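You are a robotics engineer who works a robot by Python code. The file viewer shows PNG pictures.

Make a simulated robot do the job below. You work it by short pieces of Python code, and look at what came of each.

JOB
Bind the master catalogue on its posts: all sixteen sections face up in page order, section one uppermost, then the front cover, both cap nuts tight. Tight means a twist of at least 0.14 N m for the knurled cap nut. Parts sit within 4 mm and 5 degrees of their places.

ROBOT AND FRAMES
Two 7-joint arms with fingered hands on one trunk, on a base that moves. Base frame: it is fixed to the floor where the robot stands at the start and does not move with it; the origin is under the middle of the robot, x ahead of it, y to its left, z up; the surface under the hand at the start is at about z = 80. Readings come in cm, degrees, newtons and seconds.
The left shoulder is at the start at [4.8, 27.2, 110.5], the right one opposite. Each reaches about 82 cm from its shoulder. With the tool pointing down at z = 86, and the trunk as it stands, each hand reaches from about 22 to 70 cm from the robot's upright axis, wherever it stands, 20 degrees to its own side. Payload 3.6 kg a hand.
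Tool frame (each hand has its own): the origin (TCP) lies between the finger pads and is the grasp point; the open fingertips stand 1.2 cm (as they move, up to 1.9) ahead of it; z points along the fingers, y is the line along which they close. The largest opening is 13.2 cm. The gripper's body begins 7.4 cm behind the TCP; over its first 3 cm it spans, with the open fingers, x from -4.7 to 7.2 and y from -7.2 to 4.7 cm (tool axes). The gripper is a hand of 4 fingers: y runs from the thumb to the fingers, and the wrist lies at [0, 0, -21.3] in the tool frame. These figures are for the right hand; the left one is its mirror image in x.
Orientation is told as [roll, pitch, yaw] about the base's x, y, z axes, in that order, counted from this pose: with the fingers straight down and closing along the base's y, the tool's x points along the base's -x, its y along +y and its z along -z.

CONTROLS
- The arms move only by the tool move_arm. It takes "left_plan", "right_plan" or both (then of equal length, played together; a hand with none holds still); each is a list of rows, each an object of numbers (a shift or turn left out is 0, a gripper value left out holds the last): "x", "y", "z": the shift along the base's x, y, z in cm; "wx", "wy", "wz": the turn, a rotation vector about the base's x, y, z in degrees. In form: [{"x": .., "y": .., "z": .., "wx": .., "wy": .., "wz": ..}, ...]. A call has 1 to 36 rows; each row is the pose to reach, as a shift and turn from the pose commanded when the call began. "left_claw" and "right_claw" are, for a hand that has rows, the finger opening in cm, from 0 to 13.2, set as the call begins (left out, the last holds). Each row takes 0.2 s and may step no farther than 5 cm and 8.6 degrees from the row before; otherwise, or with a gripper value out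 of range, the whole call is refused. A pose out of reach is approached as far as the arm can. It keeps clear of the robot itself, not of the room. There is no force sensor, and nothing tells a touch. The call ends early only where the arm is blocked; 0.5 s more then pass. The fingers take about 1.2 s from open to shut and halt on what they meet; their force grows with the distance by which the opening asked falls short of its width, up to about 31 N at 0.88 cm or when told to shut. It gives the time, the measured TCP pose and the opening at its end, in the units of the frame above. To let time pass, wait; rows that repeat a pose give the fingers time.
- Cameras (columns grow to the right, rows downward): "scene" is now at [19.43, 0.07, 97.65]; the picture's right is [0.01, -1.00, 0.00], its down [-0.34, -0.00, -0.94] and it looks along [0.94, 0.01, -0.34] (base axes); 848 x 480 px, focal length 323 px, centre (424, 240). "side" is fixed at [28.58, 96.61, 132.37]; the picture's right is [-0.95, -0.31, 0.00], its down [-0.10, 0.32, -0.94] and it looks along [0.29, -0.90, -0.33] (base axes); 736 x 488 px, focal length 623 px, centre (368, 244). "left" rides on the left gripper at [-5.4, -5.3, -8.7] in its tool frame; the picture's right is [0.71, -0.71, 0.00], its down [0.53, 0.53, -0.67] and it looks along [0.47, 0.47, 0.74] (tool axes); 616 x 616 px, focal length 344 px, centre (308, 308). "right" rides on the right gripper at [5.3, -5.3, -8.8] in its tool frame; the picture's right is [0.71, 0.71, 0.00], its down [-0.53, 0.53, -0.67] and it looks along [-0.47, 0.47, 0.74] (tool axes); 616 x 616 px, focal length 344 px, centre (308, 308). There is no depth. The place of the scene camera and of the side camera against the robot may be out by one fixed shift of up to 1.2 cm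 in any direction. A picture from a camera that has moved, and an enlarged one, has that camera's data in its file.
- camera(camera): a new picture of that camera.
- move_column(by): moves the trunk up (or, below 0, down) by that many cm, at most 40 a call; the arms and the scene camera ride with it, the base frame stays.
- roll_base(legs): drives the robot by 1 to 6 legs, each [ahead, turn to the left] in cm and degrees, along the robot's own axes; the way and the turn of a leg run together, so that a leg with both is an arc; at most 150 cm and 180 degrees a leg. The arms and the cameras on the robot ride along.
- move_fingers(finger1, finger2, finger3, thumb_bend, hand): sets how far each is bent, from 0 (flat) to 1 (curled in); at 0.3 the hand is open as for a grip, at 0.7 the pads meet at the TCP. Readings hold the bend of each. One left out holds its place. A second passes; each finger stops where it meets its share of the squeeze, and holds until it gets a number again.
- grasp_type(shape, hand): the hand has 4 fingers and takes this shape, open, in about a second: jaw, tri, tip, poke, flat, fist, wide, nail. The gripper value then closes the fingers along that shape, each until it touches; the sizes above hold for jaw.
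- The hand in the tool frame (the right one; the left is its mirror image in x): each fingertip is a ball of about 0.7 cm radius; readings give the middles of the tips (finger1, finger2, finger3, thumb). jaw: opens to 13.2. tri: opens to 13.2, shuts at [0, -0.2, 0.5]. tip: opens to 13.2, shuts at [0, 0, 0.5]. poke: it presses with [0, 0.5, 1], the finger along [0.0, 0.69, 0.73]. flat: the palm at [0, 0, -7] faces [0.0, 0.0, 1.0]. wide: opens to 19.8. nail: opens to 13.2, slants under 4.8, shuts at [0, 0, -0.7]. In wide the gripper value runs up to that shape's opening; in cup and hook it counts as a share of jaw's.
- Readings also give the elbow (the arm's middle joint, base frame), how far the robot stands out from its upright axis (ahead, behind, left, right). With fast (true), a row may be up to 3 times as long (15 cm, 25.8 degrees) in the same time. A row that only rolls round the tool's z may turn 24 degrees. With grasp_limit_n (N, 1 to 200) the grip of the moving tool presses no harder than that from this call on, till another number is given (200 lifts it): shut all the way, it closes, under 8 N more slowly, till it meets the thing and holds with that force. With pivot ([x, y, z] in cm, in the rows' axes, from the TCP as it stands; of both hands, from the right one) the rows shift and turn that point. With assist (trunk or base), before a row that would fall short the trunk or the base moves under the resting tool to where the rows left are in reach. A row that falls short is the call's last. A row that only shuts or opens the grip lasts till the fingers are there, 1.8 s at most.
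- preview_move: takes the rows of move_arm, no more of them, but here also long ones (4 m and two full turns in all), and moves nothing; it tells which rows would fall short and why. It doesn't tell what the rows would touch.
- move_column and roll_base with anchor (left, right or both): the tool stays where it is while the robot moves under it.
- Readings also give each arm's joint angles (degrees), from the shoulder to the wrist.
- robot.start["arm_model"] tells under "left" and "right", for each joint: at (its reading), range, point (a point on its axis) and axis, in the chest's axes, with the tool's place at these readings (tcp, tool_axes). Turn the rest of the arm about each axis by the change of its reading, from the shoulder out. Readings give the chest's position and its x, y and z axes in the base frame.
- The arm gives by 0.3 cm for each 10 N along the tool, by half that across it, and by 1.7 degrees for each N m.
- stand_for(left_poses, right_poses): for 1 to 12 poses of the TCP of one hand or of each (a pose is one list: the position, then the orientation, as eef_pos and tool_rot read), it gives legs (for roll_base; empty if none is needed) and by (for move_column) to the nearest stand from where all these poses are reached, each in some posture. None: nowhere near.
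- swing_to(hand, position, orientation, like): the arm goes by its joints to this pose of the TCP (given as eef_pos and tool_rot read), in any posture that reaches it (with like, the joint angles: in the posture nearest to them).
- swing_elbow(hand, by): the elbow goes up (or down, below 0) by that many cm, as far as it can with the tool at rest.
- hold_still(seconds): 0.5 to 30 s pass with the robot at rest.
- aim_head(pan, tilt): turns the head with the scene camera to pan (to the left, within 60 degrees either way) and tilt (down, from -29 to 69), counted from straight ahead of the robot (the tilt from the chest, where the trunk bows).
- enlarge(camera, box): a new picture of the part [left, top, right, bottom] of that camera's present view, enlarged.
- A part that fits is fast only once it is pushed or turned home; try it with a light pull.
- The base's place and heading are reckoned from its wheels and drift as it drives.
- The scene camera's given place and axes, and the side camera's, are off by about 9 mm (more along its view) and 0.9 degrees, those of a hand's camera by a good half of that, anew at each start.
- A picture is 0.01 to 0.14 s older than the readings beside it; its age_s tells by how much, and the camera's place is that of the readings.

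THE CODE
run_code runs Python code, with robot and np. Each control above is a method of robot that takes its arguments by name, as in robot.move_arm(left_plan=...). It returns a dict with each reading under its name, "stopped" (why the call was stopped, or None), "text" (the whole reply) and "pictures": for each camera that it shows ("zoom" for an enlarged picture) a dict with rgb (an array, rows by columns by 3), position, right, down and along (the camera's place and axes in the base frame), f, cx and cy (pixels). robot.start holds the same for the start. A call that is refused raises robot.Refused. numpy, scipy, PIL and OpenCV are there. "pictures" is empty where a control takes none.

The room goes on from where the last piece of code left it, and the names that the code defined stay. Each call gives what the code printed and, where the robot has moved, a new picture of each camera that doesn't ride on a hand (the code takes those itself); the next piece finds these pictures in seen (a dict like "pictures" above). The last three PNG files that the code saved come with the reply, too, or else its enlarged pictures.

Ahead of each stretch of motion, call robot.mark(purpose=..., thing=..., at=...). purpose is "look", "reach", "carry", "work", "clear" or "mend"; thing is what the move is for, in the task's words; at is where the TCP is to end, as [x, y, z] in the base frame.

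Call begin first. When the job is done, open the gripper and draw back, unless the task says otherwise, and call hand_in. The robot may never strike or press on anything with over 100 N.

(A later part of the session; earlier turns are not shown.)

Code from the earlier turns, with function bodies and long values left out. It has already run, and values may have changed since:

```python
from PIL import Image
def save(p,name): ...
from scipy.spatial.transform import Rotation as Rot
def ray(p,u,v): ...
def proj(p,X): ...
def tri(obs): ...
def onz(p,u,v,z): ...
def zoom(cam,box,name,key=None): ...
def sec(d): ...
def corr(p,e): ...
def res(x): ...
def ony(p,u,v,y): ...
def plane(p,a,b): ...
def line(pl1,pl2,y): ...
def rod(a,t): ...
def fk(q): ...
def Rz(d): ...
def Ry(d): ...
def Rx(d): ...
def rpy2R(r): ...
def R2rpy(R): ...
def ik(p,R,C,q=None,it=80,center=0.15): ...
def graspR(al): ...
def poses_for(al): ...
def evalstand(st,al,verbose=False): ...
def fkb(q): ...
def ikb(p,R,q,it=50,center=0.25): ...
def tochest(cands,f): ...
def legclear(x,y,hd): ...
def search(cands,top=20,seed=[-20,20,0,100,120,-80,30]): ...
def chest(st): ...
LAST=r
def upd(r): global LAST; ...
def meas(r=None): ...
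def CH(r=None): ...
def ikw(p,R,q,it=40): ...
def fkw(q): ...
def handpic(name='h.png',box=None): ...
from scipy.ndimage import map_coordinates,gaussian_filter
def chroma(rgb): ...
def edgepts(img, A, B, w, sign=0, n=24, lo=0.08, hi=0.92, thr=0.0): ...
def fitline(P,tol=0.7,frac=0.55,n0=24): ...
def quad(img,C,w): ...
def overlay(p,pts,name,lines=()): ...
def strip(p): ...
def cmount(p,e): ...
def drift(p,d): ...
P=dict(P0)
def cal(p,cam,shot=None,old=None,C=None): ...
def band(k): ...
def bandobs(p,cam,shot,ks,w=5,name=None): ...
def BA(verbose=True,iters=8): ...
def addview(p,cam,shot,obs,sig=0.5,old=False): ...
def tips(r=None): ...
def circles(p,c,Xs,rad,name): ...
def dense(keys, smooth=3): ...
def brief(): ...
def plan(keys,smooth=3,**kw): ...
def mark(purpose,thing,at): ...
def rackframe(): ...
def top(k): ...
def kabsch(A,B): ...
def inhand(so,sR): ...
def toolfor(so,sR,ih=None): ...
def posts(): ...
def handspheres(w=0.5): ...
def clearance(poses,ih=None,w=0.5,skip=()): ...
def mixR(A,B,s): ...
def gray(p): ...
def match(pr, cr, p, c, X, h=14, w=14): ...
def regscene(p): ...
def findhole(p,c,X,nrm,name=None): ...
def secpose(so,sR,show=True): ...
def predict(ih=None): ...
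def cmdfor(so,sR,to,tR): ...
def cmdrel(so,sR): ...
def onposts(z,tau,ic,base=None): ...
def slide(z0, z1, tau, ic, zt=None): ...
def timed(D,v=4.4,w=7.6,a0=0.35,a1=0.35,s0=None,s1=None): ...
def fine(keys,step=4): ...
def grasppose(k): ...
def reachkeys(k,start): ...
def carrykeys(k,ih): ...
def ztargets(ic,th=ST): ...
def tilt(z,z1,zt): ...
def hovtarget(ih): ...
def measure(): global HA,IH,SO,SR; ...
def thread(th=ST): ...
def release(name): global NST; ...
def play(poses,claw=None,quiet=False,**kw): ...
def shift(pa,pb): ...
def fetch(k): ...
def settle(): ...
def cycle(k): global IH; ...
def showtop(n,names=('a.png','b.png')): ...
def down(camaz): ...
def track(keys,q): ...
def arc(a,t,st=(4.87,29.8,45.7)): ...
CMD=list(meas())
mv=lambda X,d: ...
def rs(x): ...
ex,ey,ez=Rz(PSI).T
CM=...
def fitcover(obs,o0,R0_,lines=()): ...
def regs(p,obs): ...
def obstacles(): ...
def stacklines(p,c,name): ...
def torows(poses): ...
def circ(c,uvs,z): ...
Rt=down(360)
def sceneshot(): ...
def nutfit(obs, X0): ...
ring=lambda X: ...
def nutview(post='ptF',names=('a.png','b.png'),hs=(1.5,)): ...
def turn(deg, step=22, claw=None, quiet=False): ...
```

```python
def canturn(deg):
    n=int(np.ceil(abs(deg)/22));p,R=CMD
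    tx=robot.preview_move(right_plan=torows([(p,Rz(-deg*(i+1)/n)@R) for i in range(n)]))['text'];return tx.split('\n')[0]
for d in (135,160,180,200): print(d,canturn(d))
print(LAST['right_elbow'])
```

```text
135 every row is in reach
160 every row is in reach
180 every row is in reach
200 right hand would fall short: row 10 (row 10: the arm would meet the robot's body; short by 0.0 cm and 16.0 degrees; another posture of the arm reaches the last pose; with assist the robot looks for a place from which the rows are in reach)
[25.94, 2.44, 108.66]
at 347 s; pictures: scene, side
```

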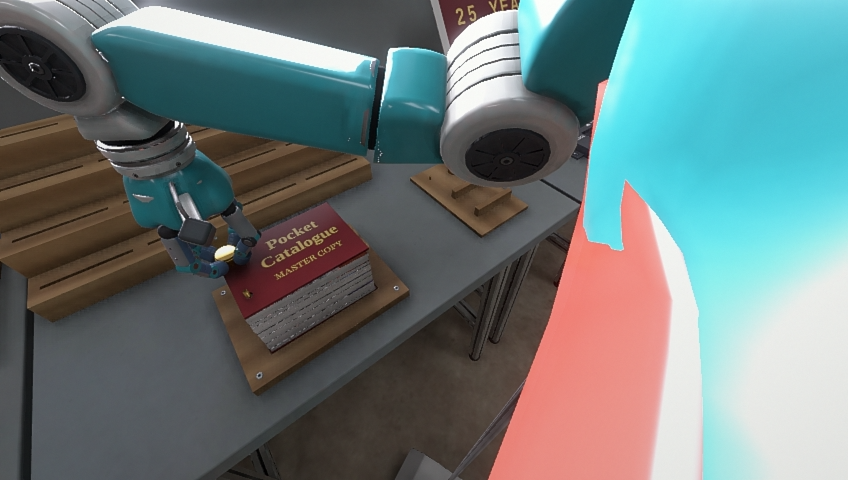

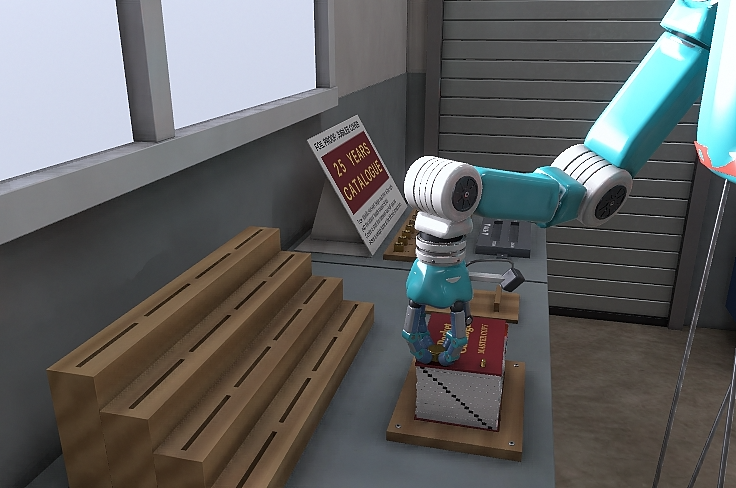

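```python
turn(140);print(LAST['right_fingertips'],LAST['right_elbow'])
pd,ps,cd,cs=nutview(hs=(0.26,));HN3=handpic('c.png',[208,190,408,390])
```

```text
t 348.5 p [42.17 26.47 91.31] err [ 0.01 -0.12  0.12] [ 0.2  -0.    0.11] w 2.36 q [21.6, -8.1, -3.8, 85.0, -5.3, -105.8, 127.6] stop None
[[1.45, 0.05, 0.28], [-0.03, 1.58, 0.26], [-1.46, 0.01, 0.27], [0.01, -1.49, 0.38]] [19.36, 9.32, 107.66]
at 348 s; pictures: scene, side, a.png, b.png, c.png
```

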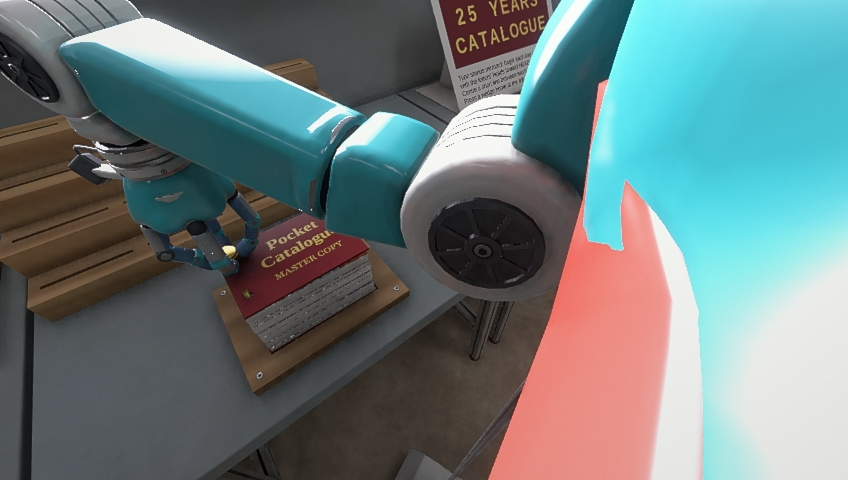

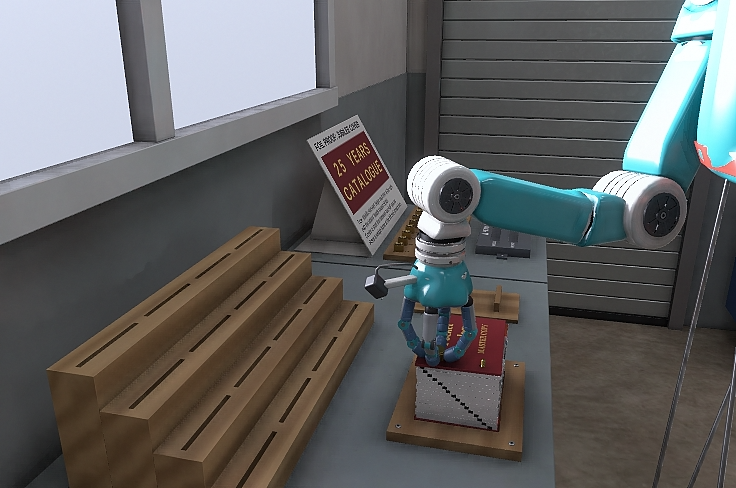

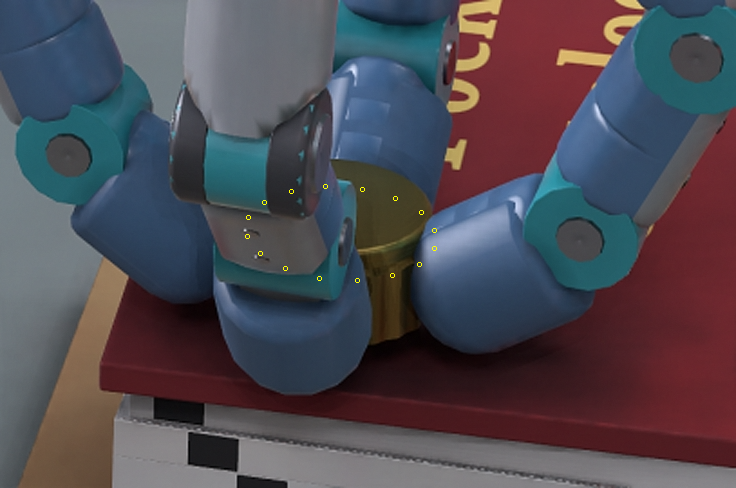

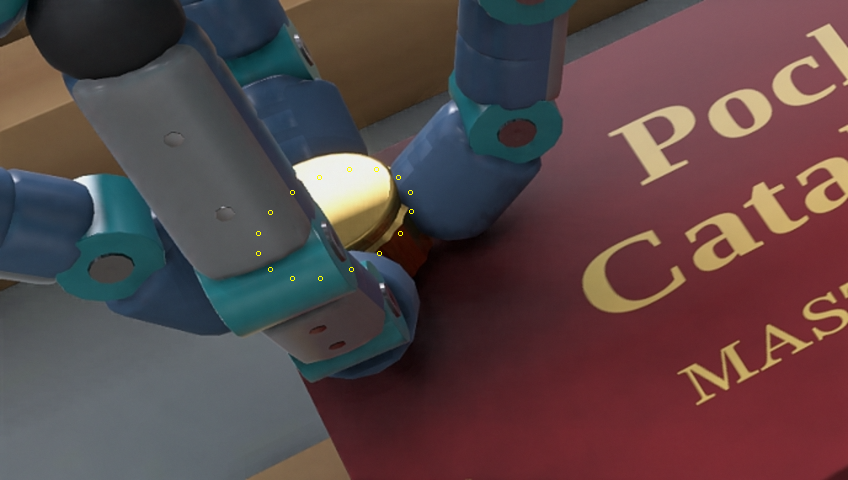

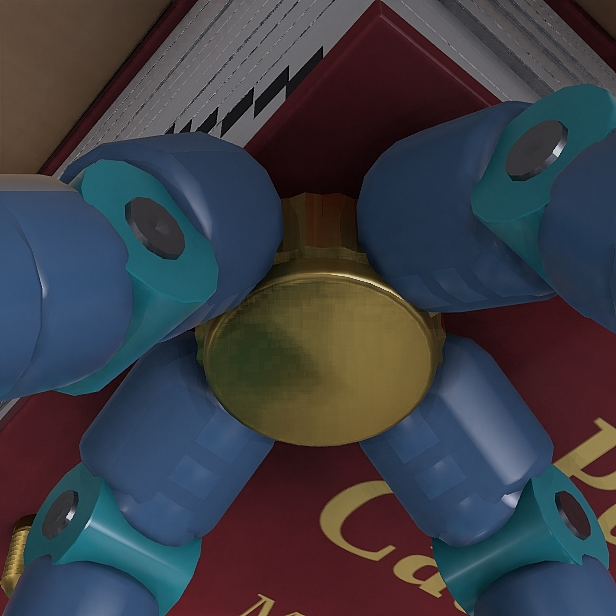

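```python
def rewind(deg,dp=(0,0,0),w=3.5):
    p,R=CMD;n=int(np.ceil(deg/23+1));u=np.r_[.5,np.ones(n-2),.5];a=deg*np.cumsum(u)/u.sum();p2=p+np.array(dp,float)
    rows=[(p.copy(),R.copy())]+([(p2,R.copy())] if np.any(dp) else [(p.copy(),R.copy())])+[(p2,Rz(t)@R) for t in a]
    play(rows,claw=w)
rewind(330,(0,0,0.12));print(LAST['right_fingertips'],LAST['right_elbow'])
pd,ps,cd,cs=nutview(hs=(0.26,));HN3=handpic('c.png',[208,190,408,390])
```

```text
t 353.4 p [42.28 26.44 91.31] err [ 0.12 -0.15 -0.  ] [-0.31  0.07  0.11] w 3.57 q [51.6, 34.8, -71.3, 86.4, 61.6, -77.2, -152.5] stop None
[[2.43, 0.01, 0.53], [0.01, 2.39, 0.5], [-2.37, 0.02, 0.51], [-0.01, -2.34, 0.54]] [38.1, -1.26, 120.52]
at 353 s; pictures: scene, side, a.png, b.png, c.png
```

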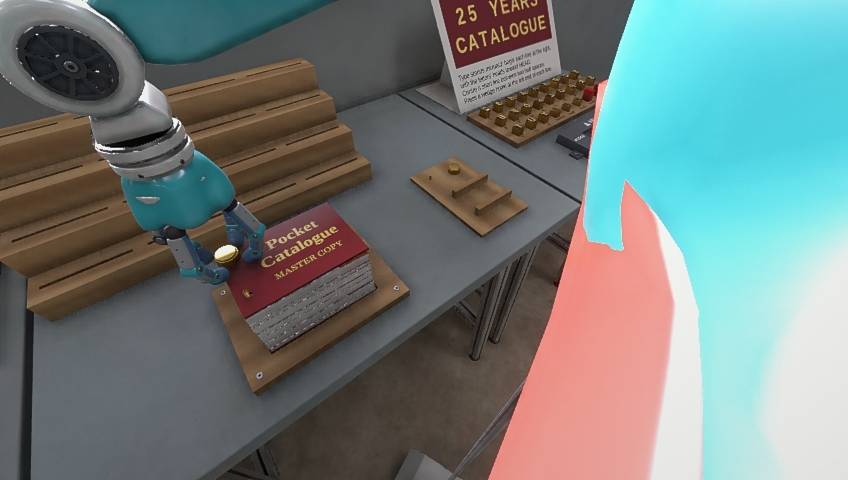

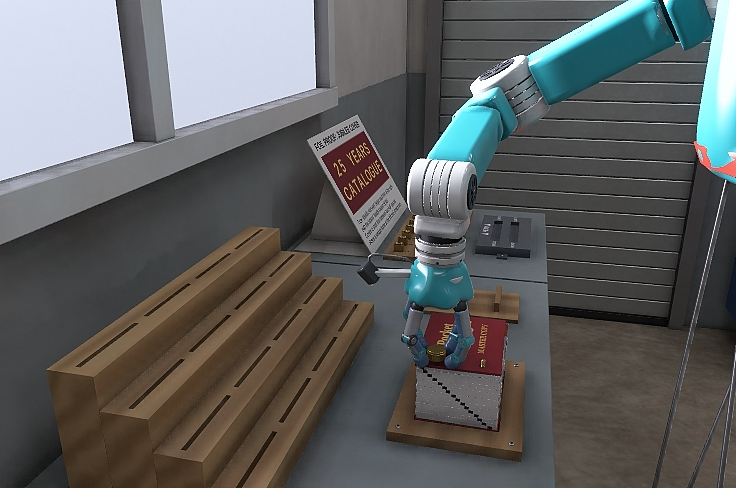

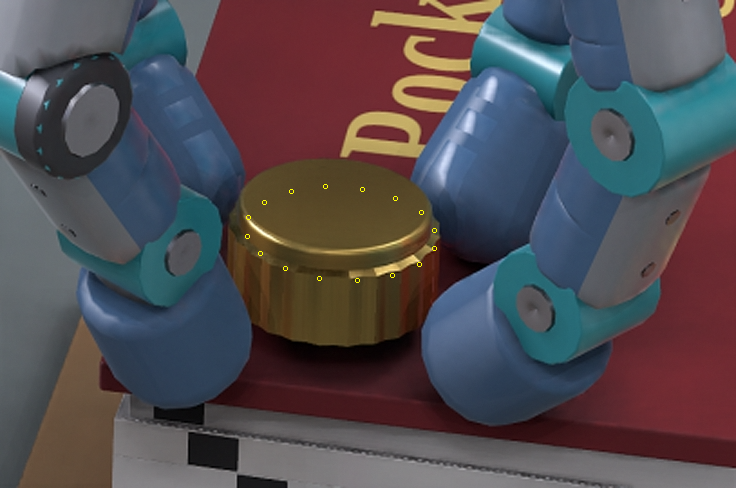

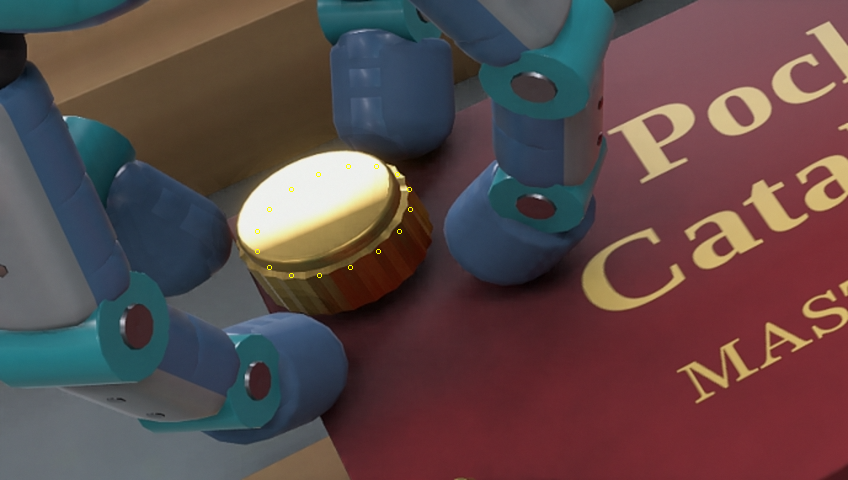

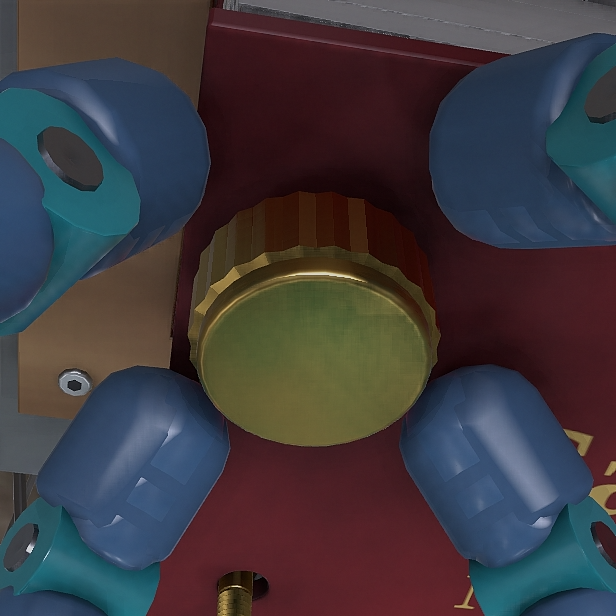

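```python
ref0=pd
play([tuple(CMD)],claw=1.4);print(LAST['right_fingertips'])
pd1,ps,cd,cs=nutview(hs=(0.26,),names=('a.png','x.png'))
play([(CMD[0]+h*ez,CMD[1]) for h in (0.15,0.3)]);print(LAST['right_fingertips'])
pd2,ps,cd,cs=nutview(hs=(0.26,),names=('b.png','x.png'));HN3=handpic('c.png',[208,190,408,390])
overlay(pd1,proj(cd,ring(P['ptF']+0.26*ez)),'a.png');overlay(pd2,proj(cd,ring(P['ptF']+0.26*ez)),'b.png');save(HN3,'c.png')
```

```text
t 355.2 p [42.16 26.41 91.23] err [ 0.   -0.18 -0.08] [-0.31  0.07  0.01] w 2.39 q [51.5, 34.7, -71.3, 86.4, 61.5, -77.2, -152.4] stop None
[[1.56, -0.03, 0.39], [-0.01, 1.51, 0.38], [-1.5, -0.02, 0.25], [0.03, -1.52, 0.32]]
t 355.9 p [42.15 26.26 91.35] err [-0.01 -0.33 -0.26] [-0.48  0.17 -0.2 ] w 2.39 q [51.6, 35.0, -71.2, 86.7, 61.6, -77.4, -152.2] stop None
[[1.56, -0.03, 0.39], [0.0, 1.59, 0.48], [-1.5, -0.02, 0.25], [0.03, -1.52, 0.32]]
at 356 s; pictures: scene, side, a.png, b.png, c.png
```

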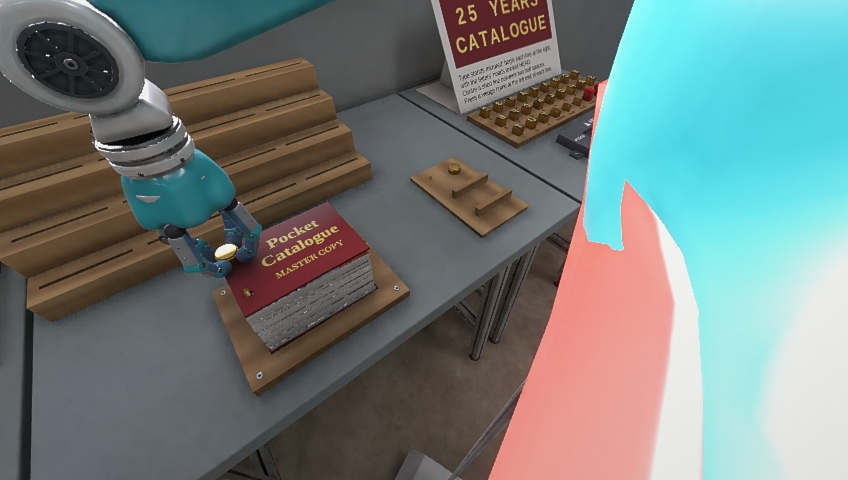

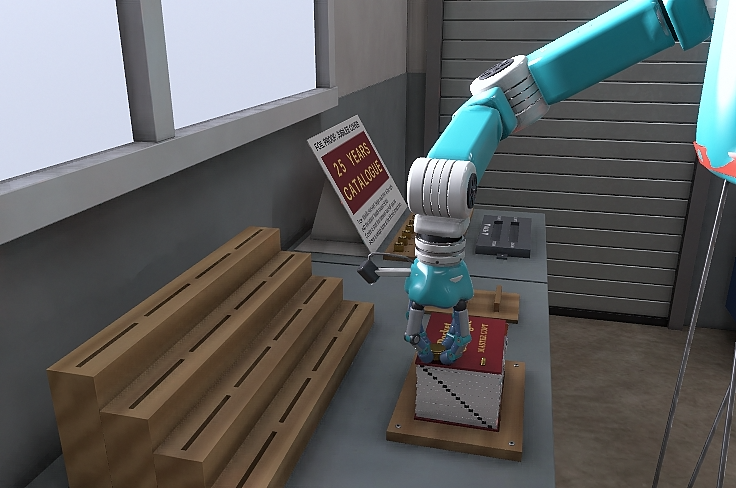

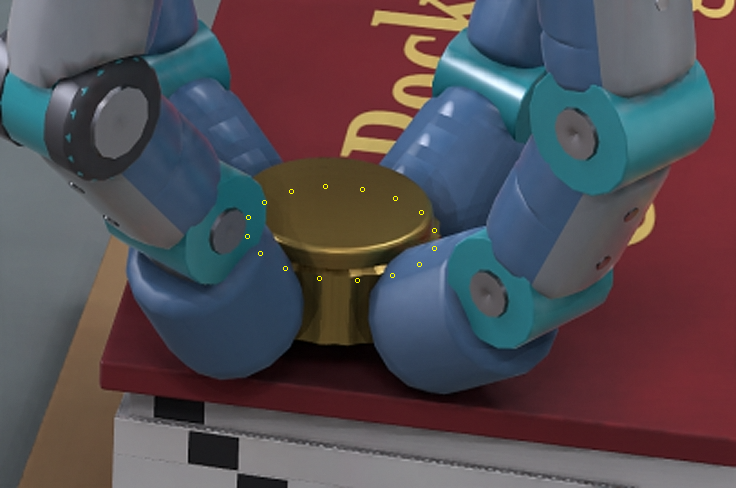

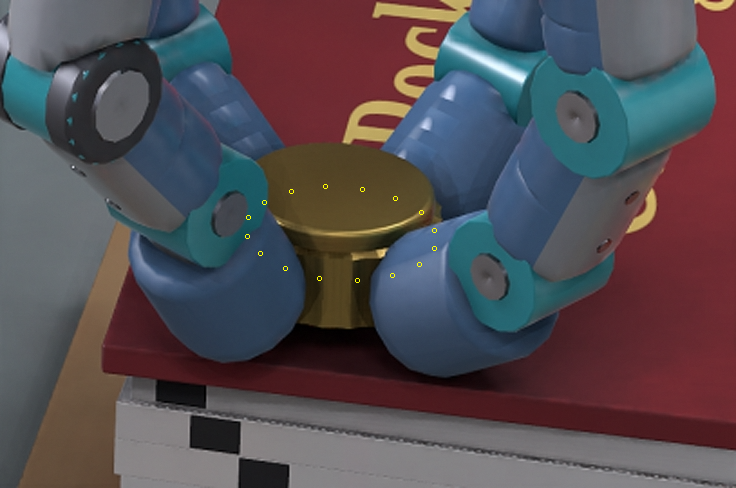

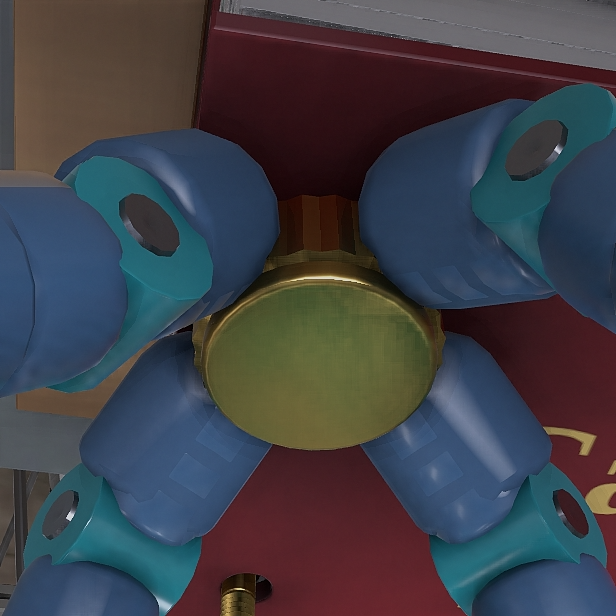

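```python
play([(CMD[0]-h*ez,CMD[1]) for h in (0.2,0.38)])
HNa=handpic('x.png',[208,190,408,390])
turn(190);print(LAST['right_fingertips'])
pd,ps,cd,cs=nutview(hs=(0.26,));HN3=handpic('c.png',[208,190,408,390])
```

```text
t 356.7 p [42.26 26.41 91.37] err [ 0.1  -0.18  0.14] [-0.4   0.12  0.  ] w 2.4 q [51.5, 34.7, -71.3, 86.2, 61.5, -77.1, -152.4] stop None
t 359.1 p [42.25 26.38 91.32] err [ 0.09 -0.21  0.09] [-0.03  0.42 -0.09] w 2.4 q [30.8, 18.5, -35.7, 85.2, 33.4, -98.3, 17.8] stop None
[[1.56, -0.03, 0.39], [0.06, 1.5, 0.4], [-1.5, -0.02, 0.25], [0.03, -1.52, 0.32]]
at 359 s; pictures: scene, side, a.png, b.png, c.png
```

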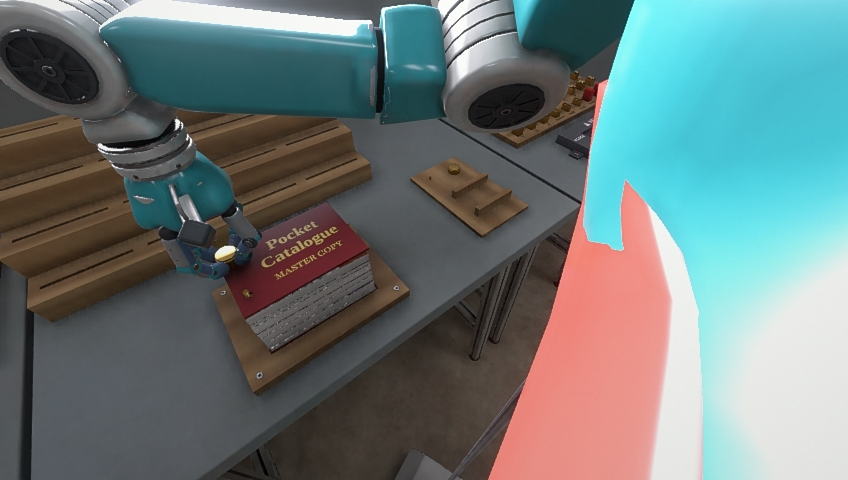

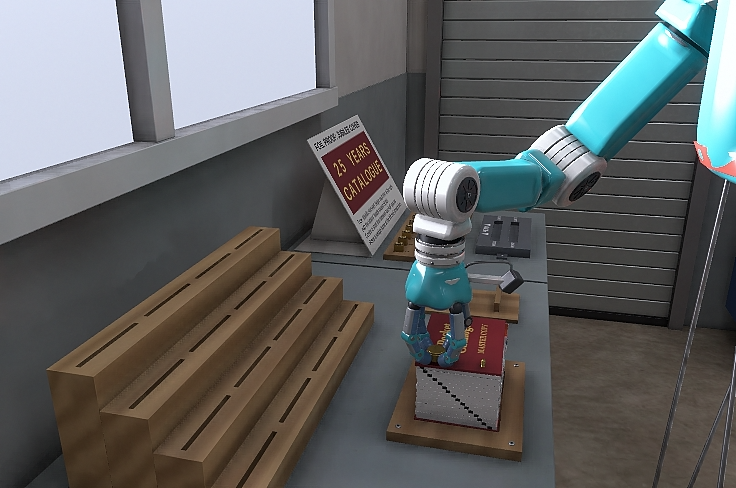

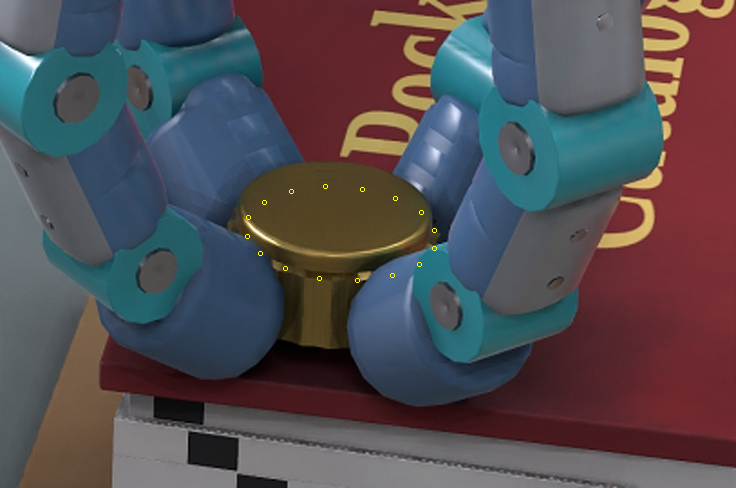

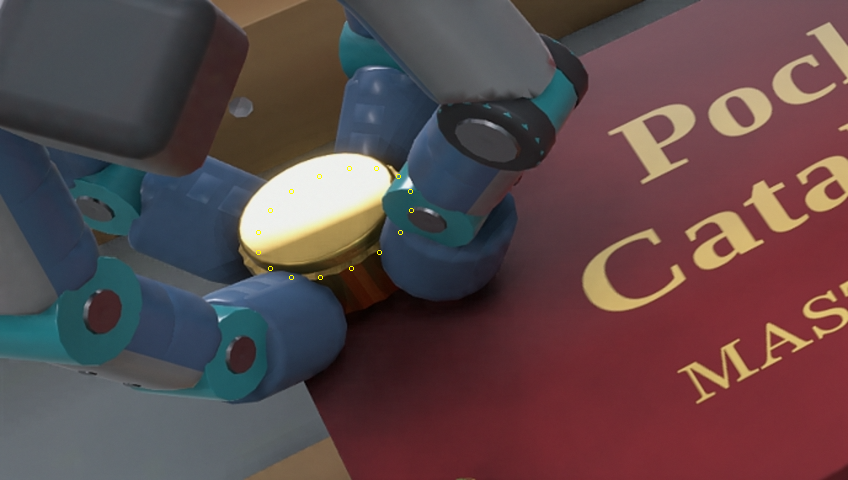

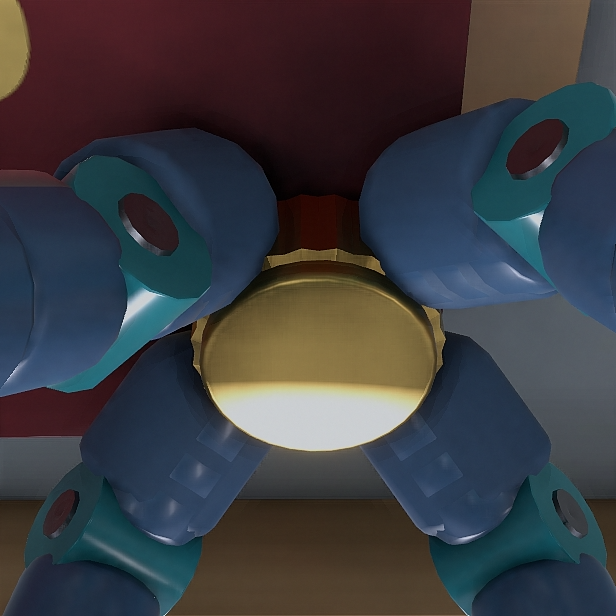

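```python
NB=[208,190,408,390]
def flutes(p):
    # phase of the flutes on the nut's side, between the two near fingers
    g=np.asarray(p['rgb'],float).sum(2);s=g[205:240,288:352].mean(0);return np.abs(np.gradient(gaussian_filter(s,0.8)))/s.mean()
def peaks(p):
    from scipy.signal import find_peaks
    f=flutes(p);i,_=find_peaks(f,height=f.max()*0.25,distance=6);return (i+288).tolist()
def twist(): return round(float(np.degrees(Rot.from_matrix(meas()[1]@CMD[1].T).as_rotvec())[2]),2)
def strip_(ps,name):
    Image.fromarray(np.vstack([np.asarray(p['rgb'])[180:300,180:460] for p in ps]).astype(np.uint8)).resize((560,240*len(ps))).save(name)
turn(140);HNb=handpic('x.png',NB);print(peaks(HNa),peaks(HN3),peaks(HNb),twist())
rewind(330,(0,0,0.25));pd,ps,cd,cs=nutview(hs=(0.26,),names=('a.png','x.png'))
play([tuple(CMD)],claw=1.4);HNc=handpic('x.png',NB);pd1,ps,cd,cs=nutview(hs=(0.26,),names=('b.png','x.png'))
turn(330);HNd=handpic('x.png',NB);print(peaks(HNc),peaks(HNd),twist())
overlay(pd,proj(cd,ring(P['ptF']+0.26*ez)),'a.png');overlay(pd1,proj(cd,ring(P['ptF']+0.26*ez)),'b.png');strip_([HNa,HNb,HNc,HNd],'c.png')
```

```text
t 361.1 p [42.13 26.43 91.03] err [-0.03 -0.16 -0.2 ] [ 0.    0.   -0.39] w 2.4 q [21.7, -7.7, -4.1, 84.7, -4.6, -105.8, 128.5] stop None
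[302, 319, 337] [294, 300, 335, 342] [294, 301, 309, 316, 340] -0.39
t 366.6 p [42.17 26.36 91.44] err [ 0.01 -0.23 -0.04] [-0.19 -0.12  0.11] w 3.52 q [51.8, 34.9, -71.4, 86.6, 61.6, -77.1, -152.2] stop None
t 368.7 p [42.18 26.38 91.4 ] err [ 0.02 -0.21 -0.08] [-0.27 -0.07  0.1 ] w 2.66 q [51.7, 34.9, -71.4, 86.6, 61.6, -77.1, -152.2] stop None
t 372.4 p [42.16 26.34 91.42] err [ 0.   -0.25 -0.06] [ 0.1  -0.1  -0.19] w 2.66 q [21.6, -7.0, -4.9, 85.5, -3.8, -106.2, 128.8] stop None
[302, 318, 336] [290, 299, 308, 339, 349] -0.19
at 372 s; pictures: scene, side, a.png, b.png, c.png
```

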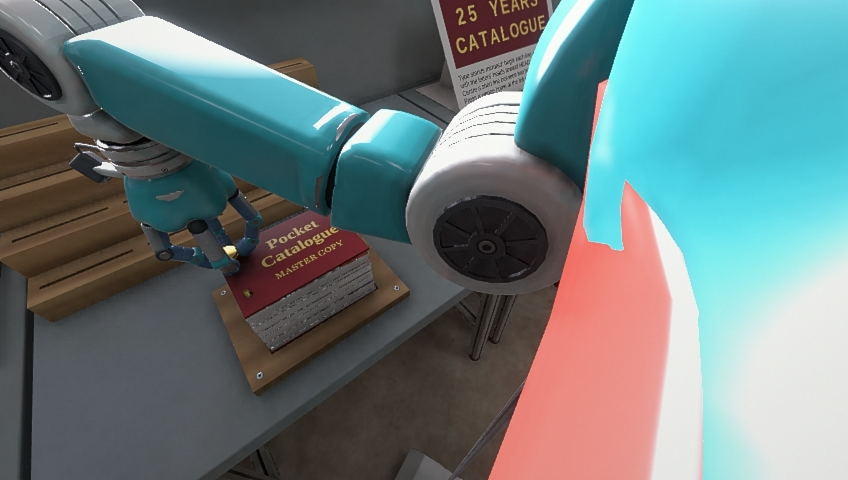

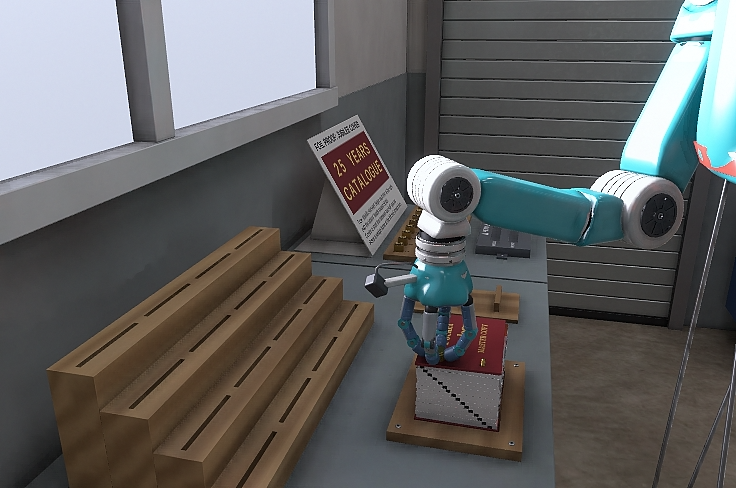

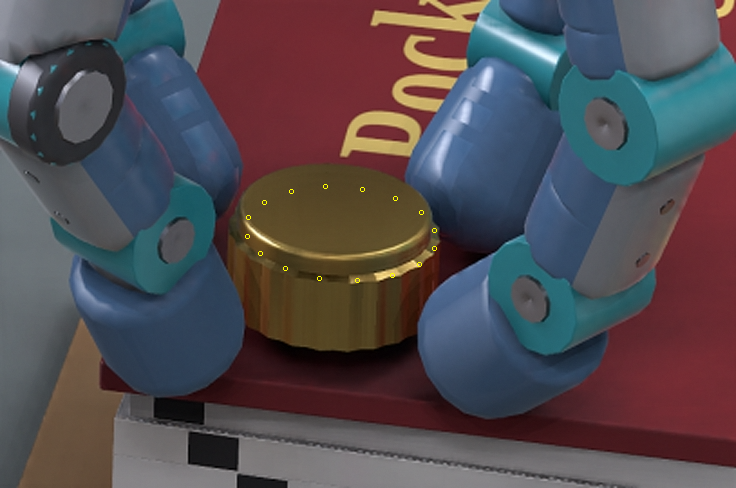

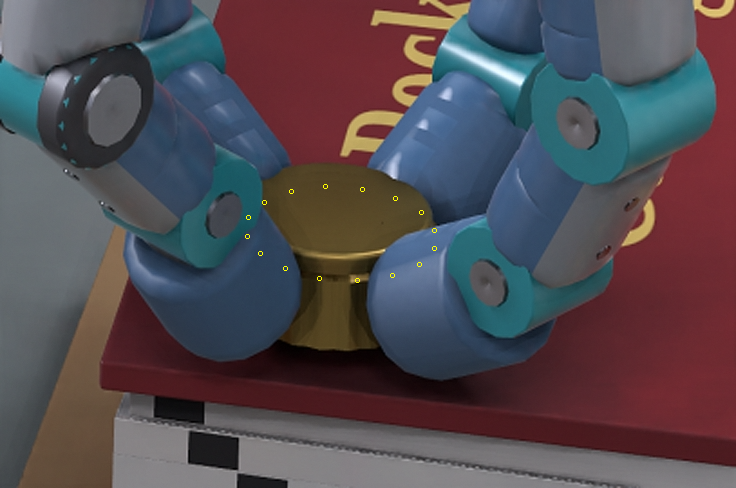

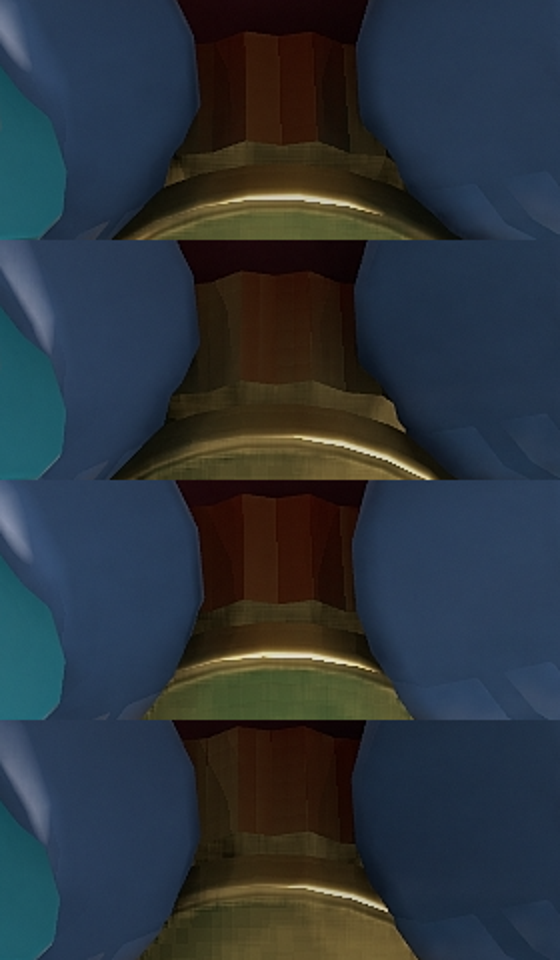

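```python
def nuttop(p,c,post):
    # rows of the nut's top face in the side picture, along the post's axis
    u=proj(c,P[post]+0.5*ez);x0=int(u[0])-8;a=np.asarray(p['rgb'],float)[:,x0-6:x0+6].mean(1);m=(a[:,1]/(a[:,0]+1)>0.6)&(a[:,2]/(a[:,0]+1)<0.6)
    i=int(u[1])
    while m[i-1] and i>1:i-=1
    return i
STR=[]
def stroke(post,dz=0.0,deg=330,back=330):
    rewind(back,(0,0,dz));pd,ps,cd,cs=nutview(post,hs=(0.26,),names=('a.png','x.png'));print('nut top edge at row',nuttop(pd,cd,post))
    play([tuple(CMD)],claw=1.4,quiet=True);h0=handpic('x.png',NB);t0=twist();print('grip',LAST['right_gripper_width'],LAST['right_fingertips'])
    turn(deg);h1=handpic('x.png',NB);print('twist',t0,twist());STR.extend([h0,h1])
    overlay(pd,proj(cd,ring(P[post]+0.26*ez)),'a.png');return pd
pa_=stroke('ptF',-0.27);pb_=stroke('ptF',-0.05)
cd=cal(pa_,'d');overlay(pa_,proj(cd,ring(P['ptF']+0.26*ez)),'a.png');overlay(pb_,proj(cd,ring(P['ptF']+0.26*ez)),'b.png');strip_(STR[-4:],'c.png')
```

```text
t 377.6 p [42.14 26.42 91.25] err [-0.02 -0.17  0.04] [-0.32 -0.16  0.  ] w 3.34 q [51.9, 34.9, -72.0, 86.4, 61.5, -76.7, -152.0] stop None
nut top edge at row 169
grip 2.72 [[1.55, 0.02, 0.45], [-0.01, 1.39, 0.26], [-1.6, 0.04, 0.38], [-0.01, -1.65, 0.26]]
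t 382.7 p [42.06 26.31 90.98] err [-0.1  -0.28 -0.23] [-0.2   0.3  -0.09] w 2.72 q [21.7, -6.6, -5.3, 84.7, -3.3, -106.0, 129.2] stop None
twist 0.0 -0.09
t 387.3 p [42.28 26.39 91.1 ] err [ 0.12 -0.2  -0.06] [-0.07 -0.31  0.21] w 3.27 q [52.1, 35.0, -72.6, 86.4, 61.8, -75.9, -152.1] stop None
nut top edge at row 173
grip 2.84 [[1.59, 0.08, 0.53], [0.04, 1.8, 0.37], [-1.75, 0.0, 0.48], [0.03, -2.01, 0.44]]
t 391.9 p [41.96 26.01 90.76] err [-0.2  -0.58 -0.4 ] [-0.1   0.7   0.81] w 3.06 q [21.2, -6.1, -5.9, 84.8, -2.4, -106.1, 128.7] stop None
twist 0.11 0.81
at 392 s; pictures: scene, side, a.png, b.png, c.png
```

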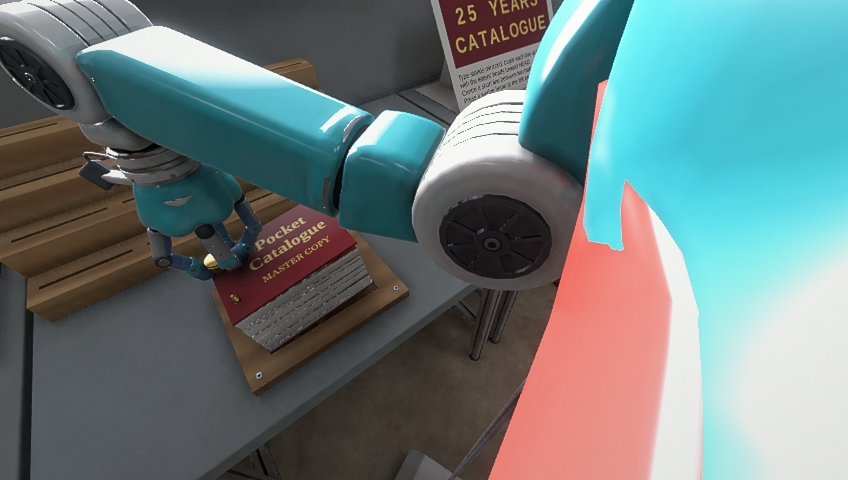

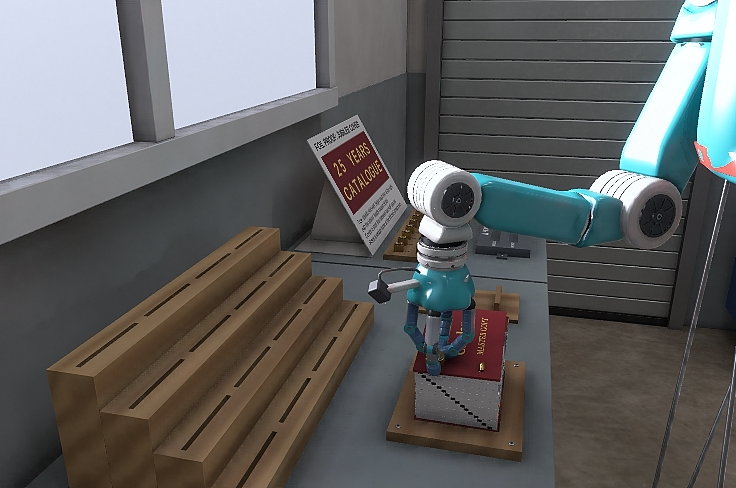

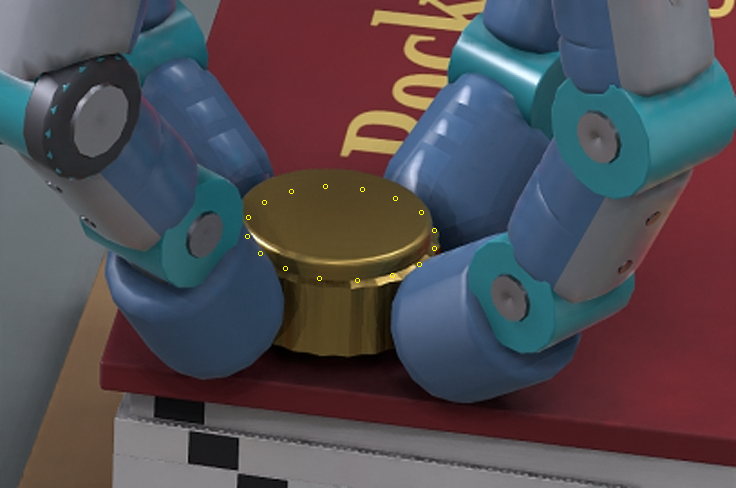

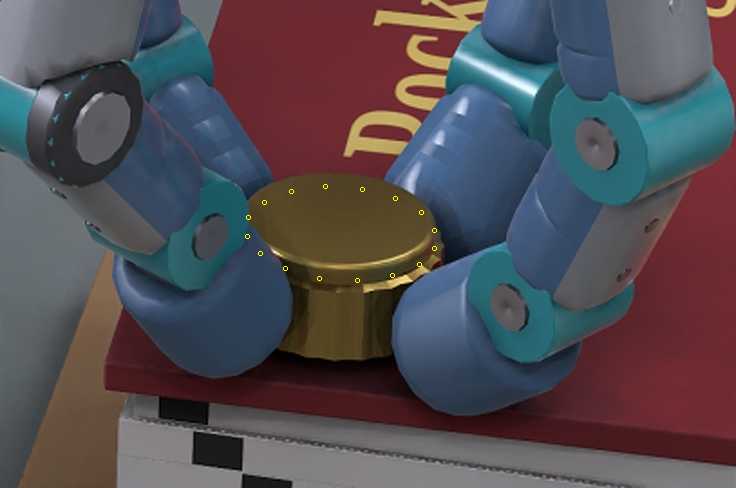

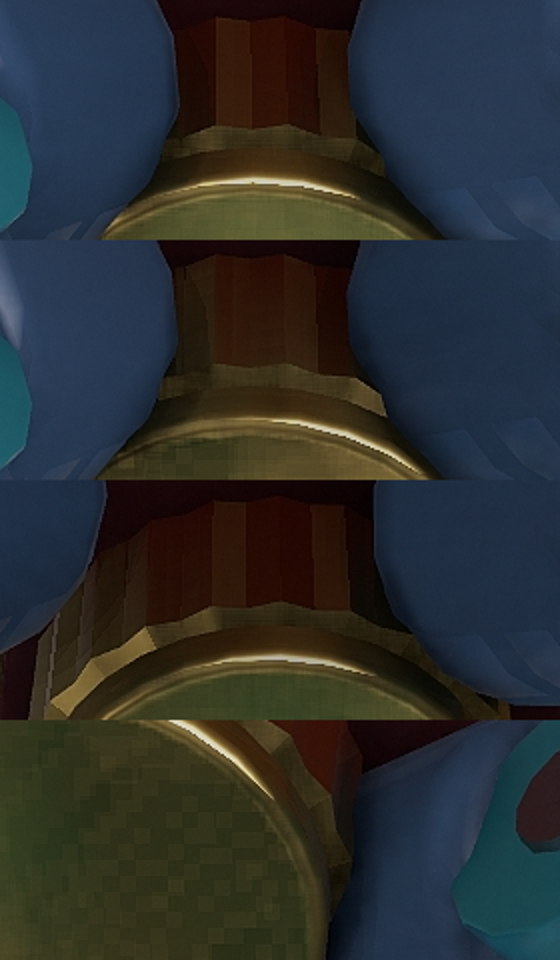

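```python
import inspect
pd=zoom('side',[380,300,540,420],'a.png');ps=zoom('scene',[150,200,350,380],'b.png');ph=handpic('c.png')
brief();print(LAST['right_fingertips']);print(LAST['text'])
```

```text
t 391.9 p [41.96 26.01 90.76] err [-0.2  -0.58 -0.4 ] [-0.1   0.7   0.81] w 3.06 q [21.2, -6.1, -5.9, 84.8, -2.4, -106.1, 128.7] stop None
[[0.57, -0.02, -0.11], [-0.04, 0.23, -0.21], [-0.22, 0.04, -0.15], [0.1, -2.97, 0.59]]
t: 391.9
left_eef_pos: [21.61, 67.65, 152.54]
left_tool_rot: [0.0, 0.1, 26.0]
left_gripper_width: 13.18
left_shape: jaw
left_bend: [0.3, 0.3, 0.3, 0.3]
left_fingertips: [[-7.26, -0.01, 0.49], [-0.08, 7.24, 0.54], [7.34, 0.07, 0.5], [-0.01, -7.29, 0.56]]
left_joint angles: [133.4, 62.6, -96.3, 67.2, -52.7, 115.3, -55.2]
left_elbow: [-4.14, 69.47, 160.0]
right_eef_pos: [41.96, 26.01, 90.76]
right_tool_rot: [0.1, -0.7, -179.7]
right_gripper_width: 3.06
right_shape: jaw
right_bend: [0.73, 0.75, 0.74, 0.57]
right_fingertips: [[0.57, -0.02, -0.11], [-0.04, 0.23, -0.21], [-0.22, 0.04, -0.15], [0.1, -2.97, 0.59]]
right_joint angles: [21.2, -6.1, -5.9, 84.8, -2.4, -106.1, 128.7]
right_elbow: [20.18, 7.97, 107.29]
right joints allow a turn about the tool's z of: [10.0, -350.0]
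trunk travel left (down, up): [-63.0, 4.6]
robot x, y, heading: [-4.6, 22.54, 25.7]
stands out: [53.5, 25.6, 49.2, 34.8]
chest position: [-4.51, 22.28, 135.31]
chest axes: [[0.8992, 0.4376, -0.0008], [-0.4376, 0.8992, 0.0005], [0.001, -0.0001, 1.0]]
head pan, tilt: [-59.9, 48.0]
at 392 s; pictures: a.png, b.png, c.png
```

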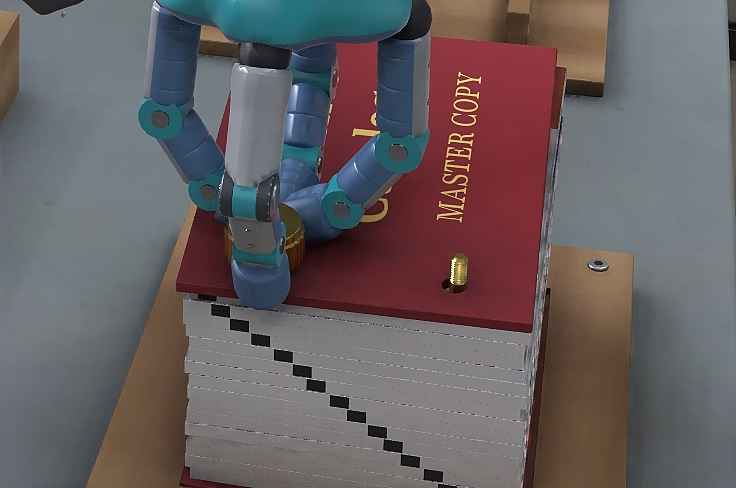

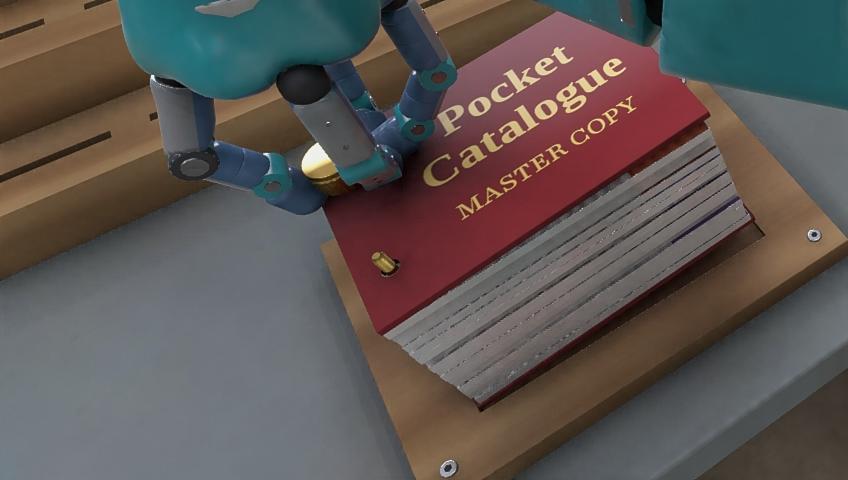

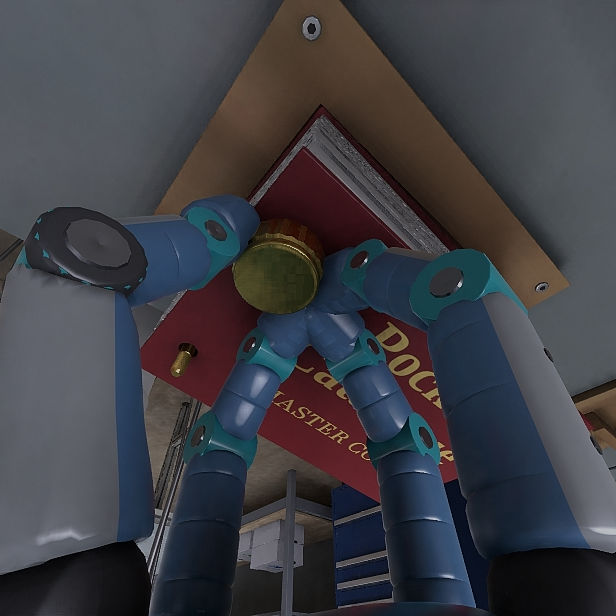

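```python
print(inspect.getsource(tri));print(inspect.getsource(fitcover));print(CM);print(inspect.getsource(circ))
cd=cal(pd,'d');cs=cal(ps,'s','s7');ch=cal(ph,'r')
print('near tip',tri([(cd,(459,256)),(cs,(378,256))]),P['ptN'])
for n,(a,b) in {'spine near':((531,322),(381,323)),'fore near':((557,48),(710,113))}.items():
    print(n,tri([(cd,a),(cs,b)]))
print(tips())
print({k:np.round(v,2) for k,v in P.items()})
```

```text
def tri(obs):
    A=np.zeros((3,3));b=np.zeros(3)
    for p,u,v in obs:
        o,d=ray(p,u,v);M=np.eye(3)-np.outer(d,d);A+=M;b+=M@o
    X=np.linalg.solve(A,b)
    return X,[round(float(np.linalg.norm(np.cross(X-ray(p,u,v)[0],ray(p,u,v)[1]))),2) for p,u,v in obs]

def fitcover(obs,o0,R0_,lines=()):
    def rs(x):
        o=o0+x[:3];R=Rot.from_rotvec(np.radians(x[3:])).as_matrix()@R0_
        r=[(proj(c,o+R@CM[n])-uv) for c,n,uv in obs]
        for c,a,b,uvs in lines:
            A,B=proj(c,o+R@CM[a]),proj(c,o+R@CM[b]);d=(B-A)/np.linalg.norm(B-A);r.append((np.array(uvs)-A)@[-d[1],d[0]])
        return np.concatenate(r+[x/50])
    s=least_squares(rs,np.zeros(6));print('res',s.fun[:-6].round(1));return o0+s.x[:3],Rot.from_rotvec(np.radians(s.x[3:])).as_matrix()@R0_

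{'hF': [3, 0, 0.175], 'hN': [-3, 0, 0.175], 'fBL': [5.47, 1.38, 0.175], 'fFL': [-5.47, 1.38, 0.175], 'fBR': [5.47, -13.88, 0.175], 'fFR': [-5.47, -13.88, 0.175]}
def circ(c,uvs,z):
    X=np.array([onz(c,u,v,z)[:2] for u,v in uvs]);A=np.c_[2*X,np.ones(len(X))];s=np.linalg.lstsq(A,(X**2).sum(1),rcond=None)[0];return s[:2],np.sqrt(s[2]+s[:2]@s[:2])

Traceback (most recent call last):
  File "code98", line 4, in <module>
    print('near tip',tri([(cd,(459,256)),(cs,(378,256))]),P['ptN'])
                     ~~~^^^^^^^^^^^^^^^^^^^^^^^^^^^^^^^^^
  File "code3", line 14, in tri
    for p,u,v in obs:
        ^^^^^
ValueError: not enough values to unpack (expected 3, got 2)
at 392 s; pictures: none, as the robot has not moved
```

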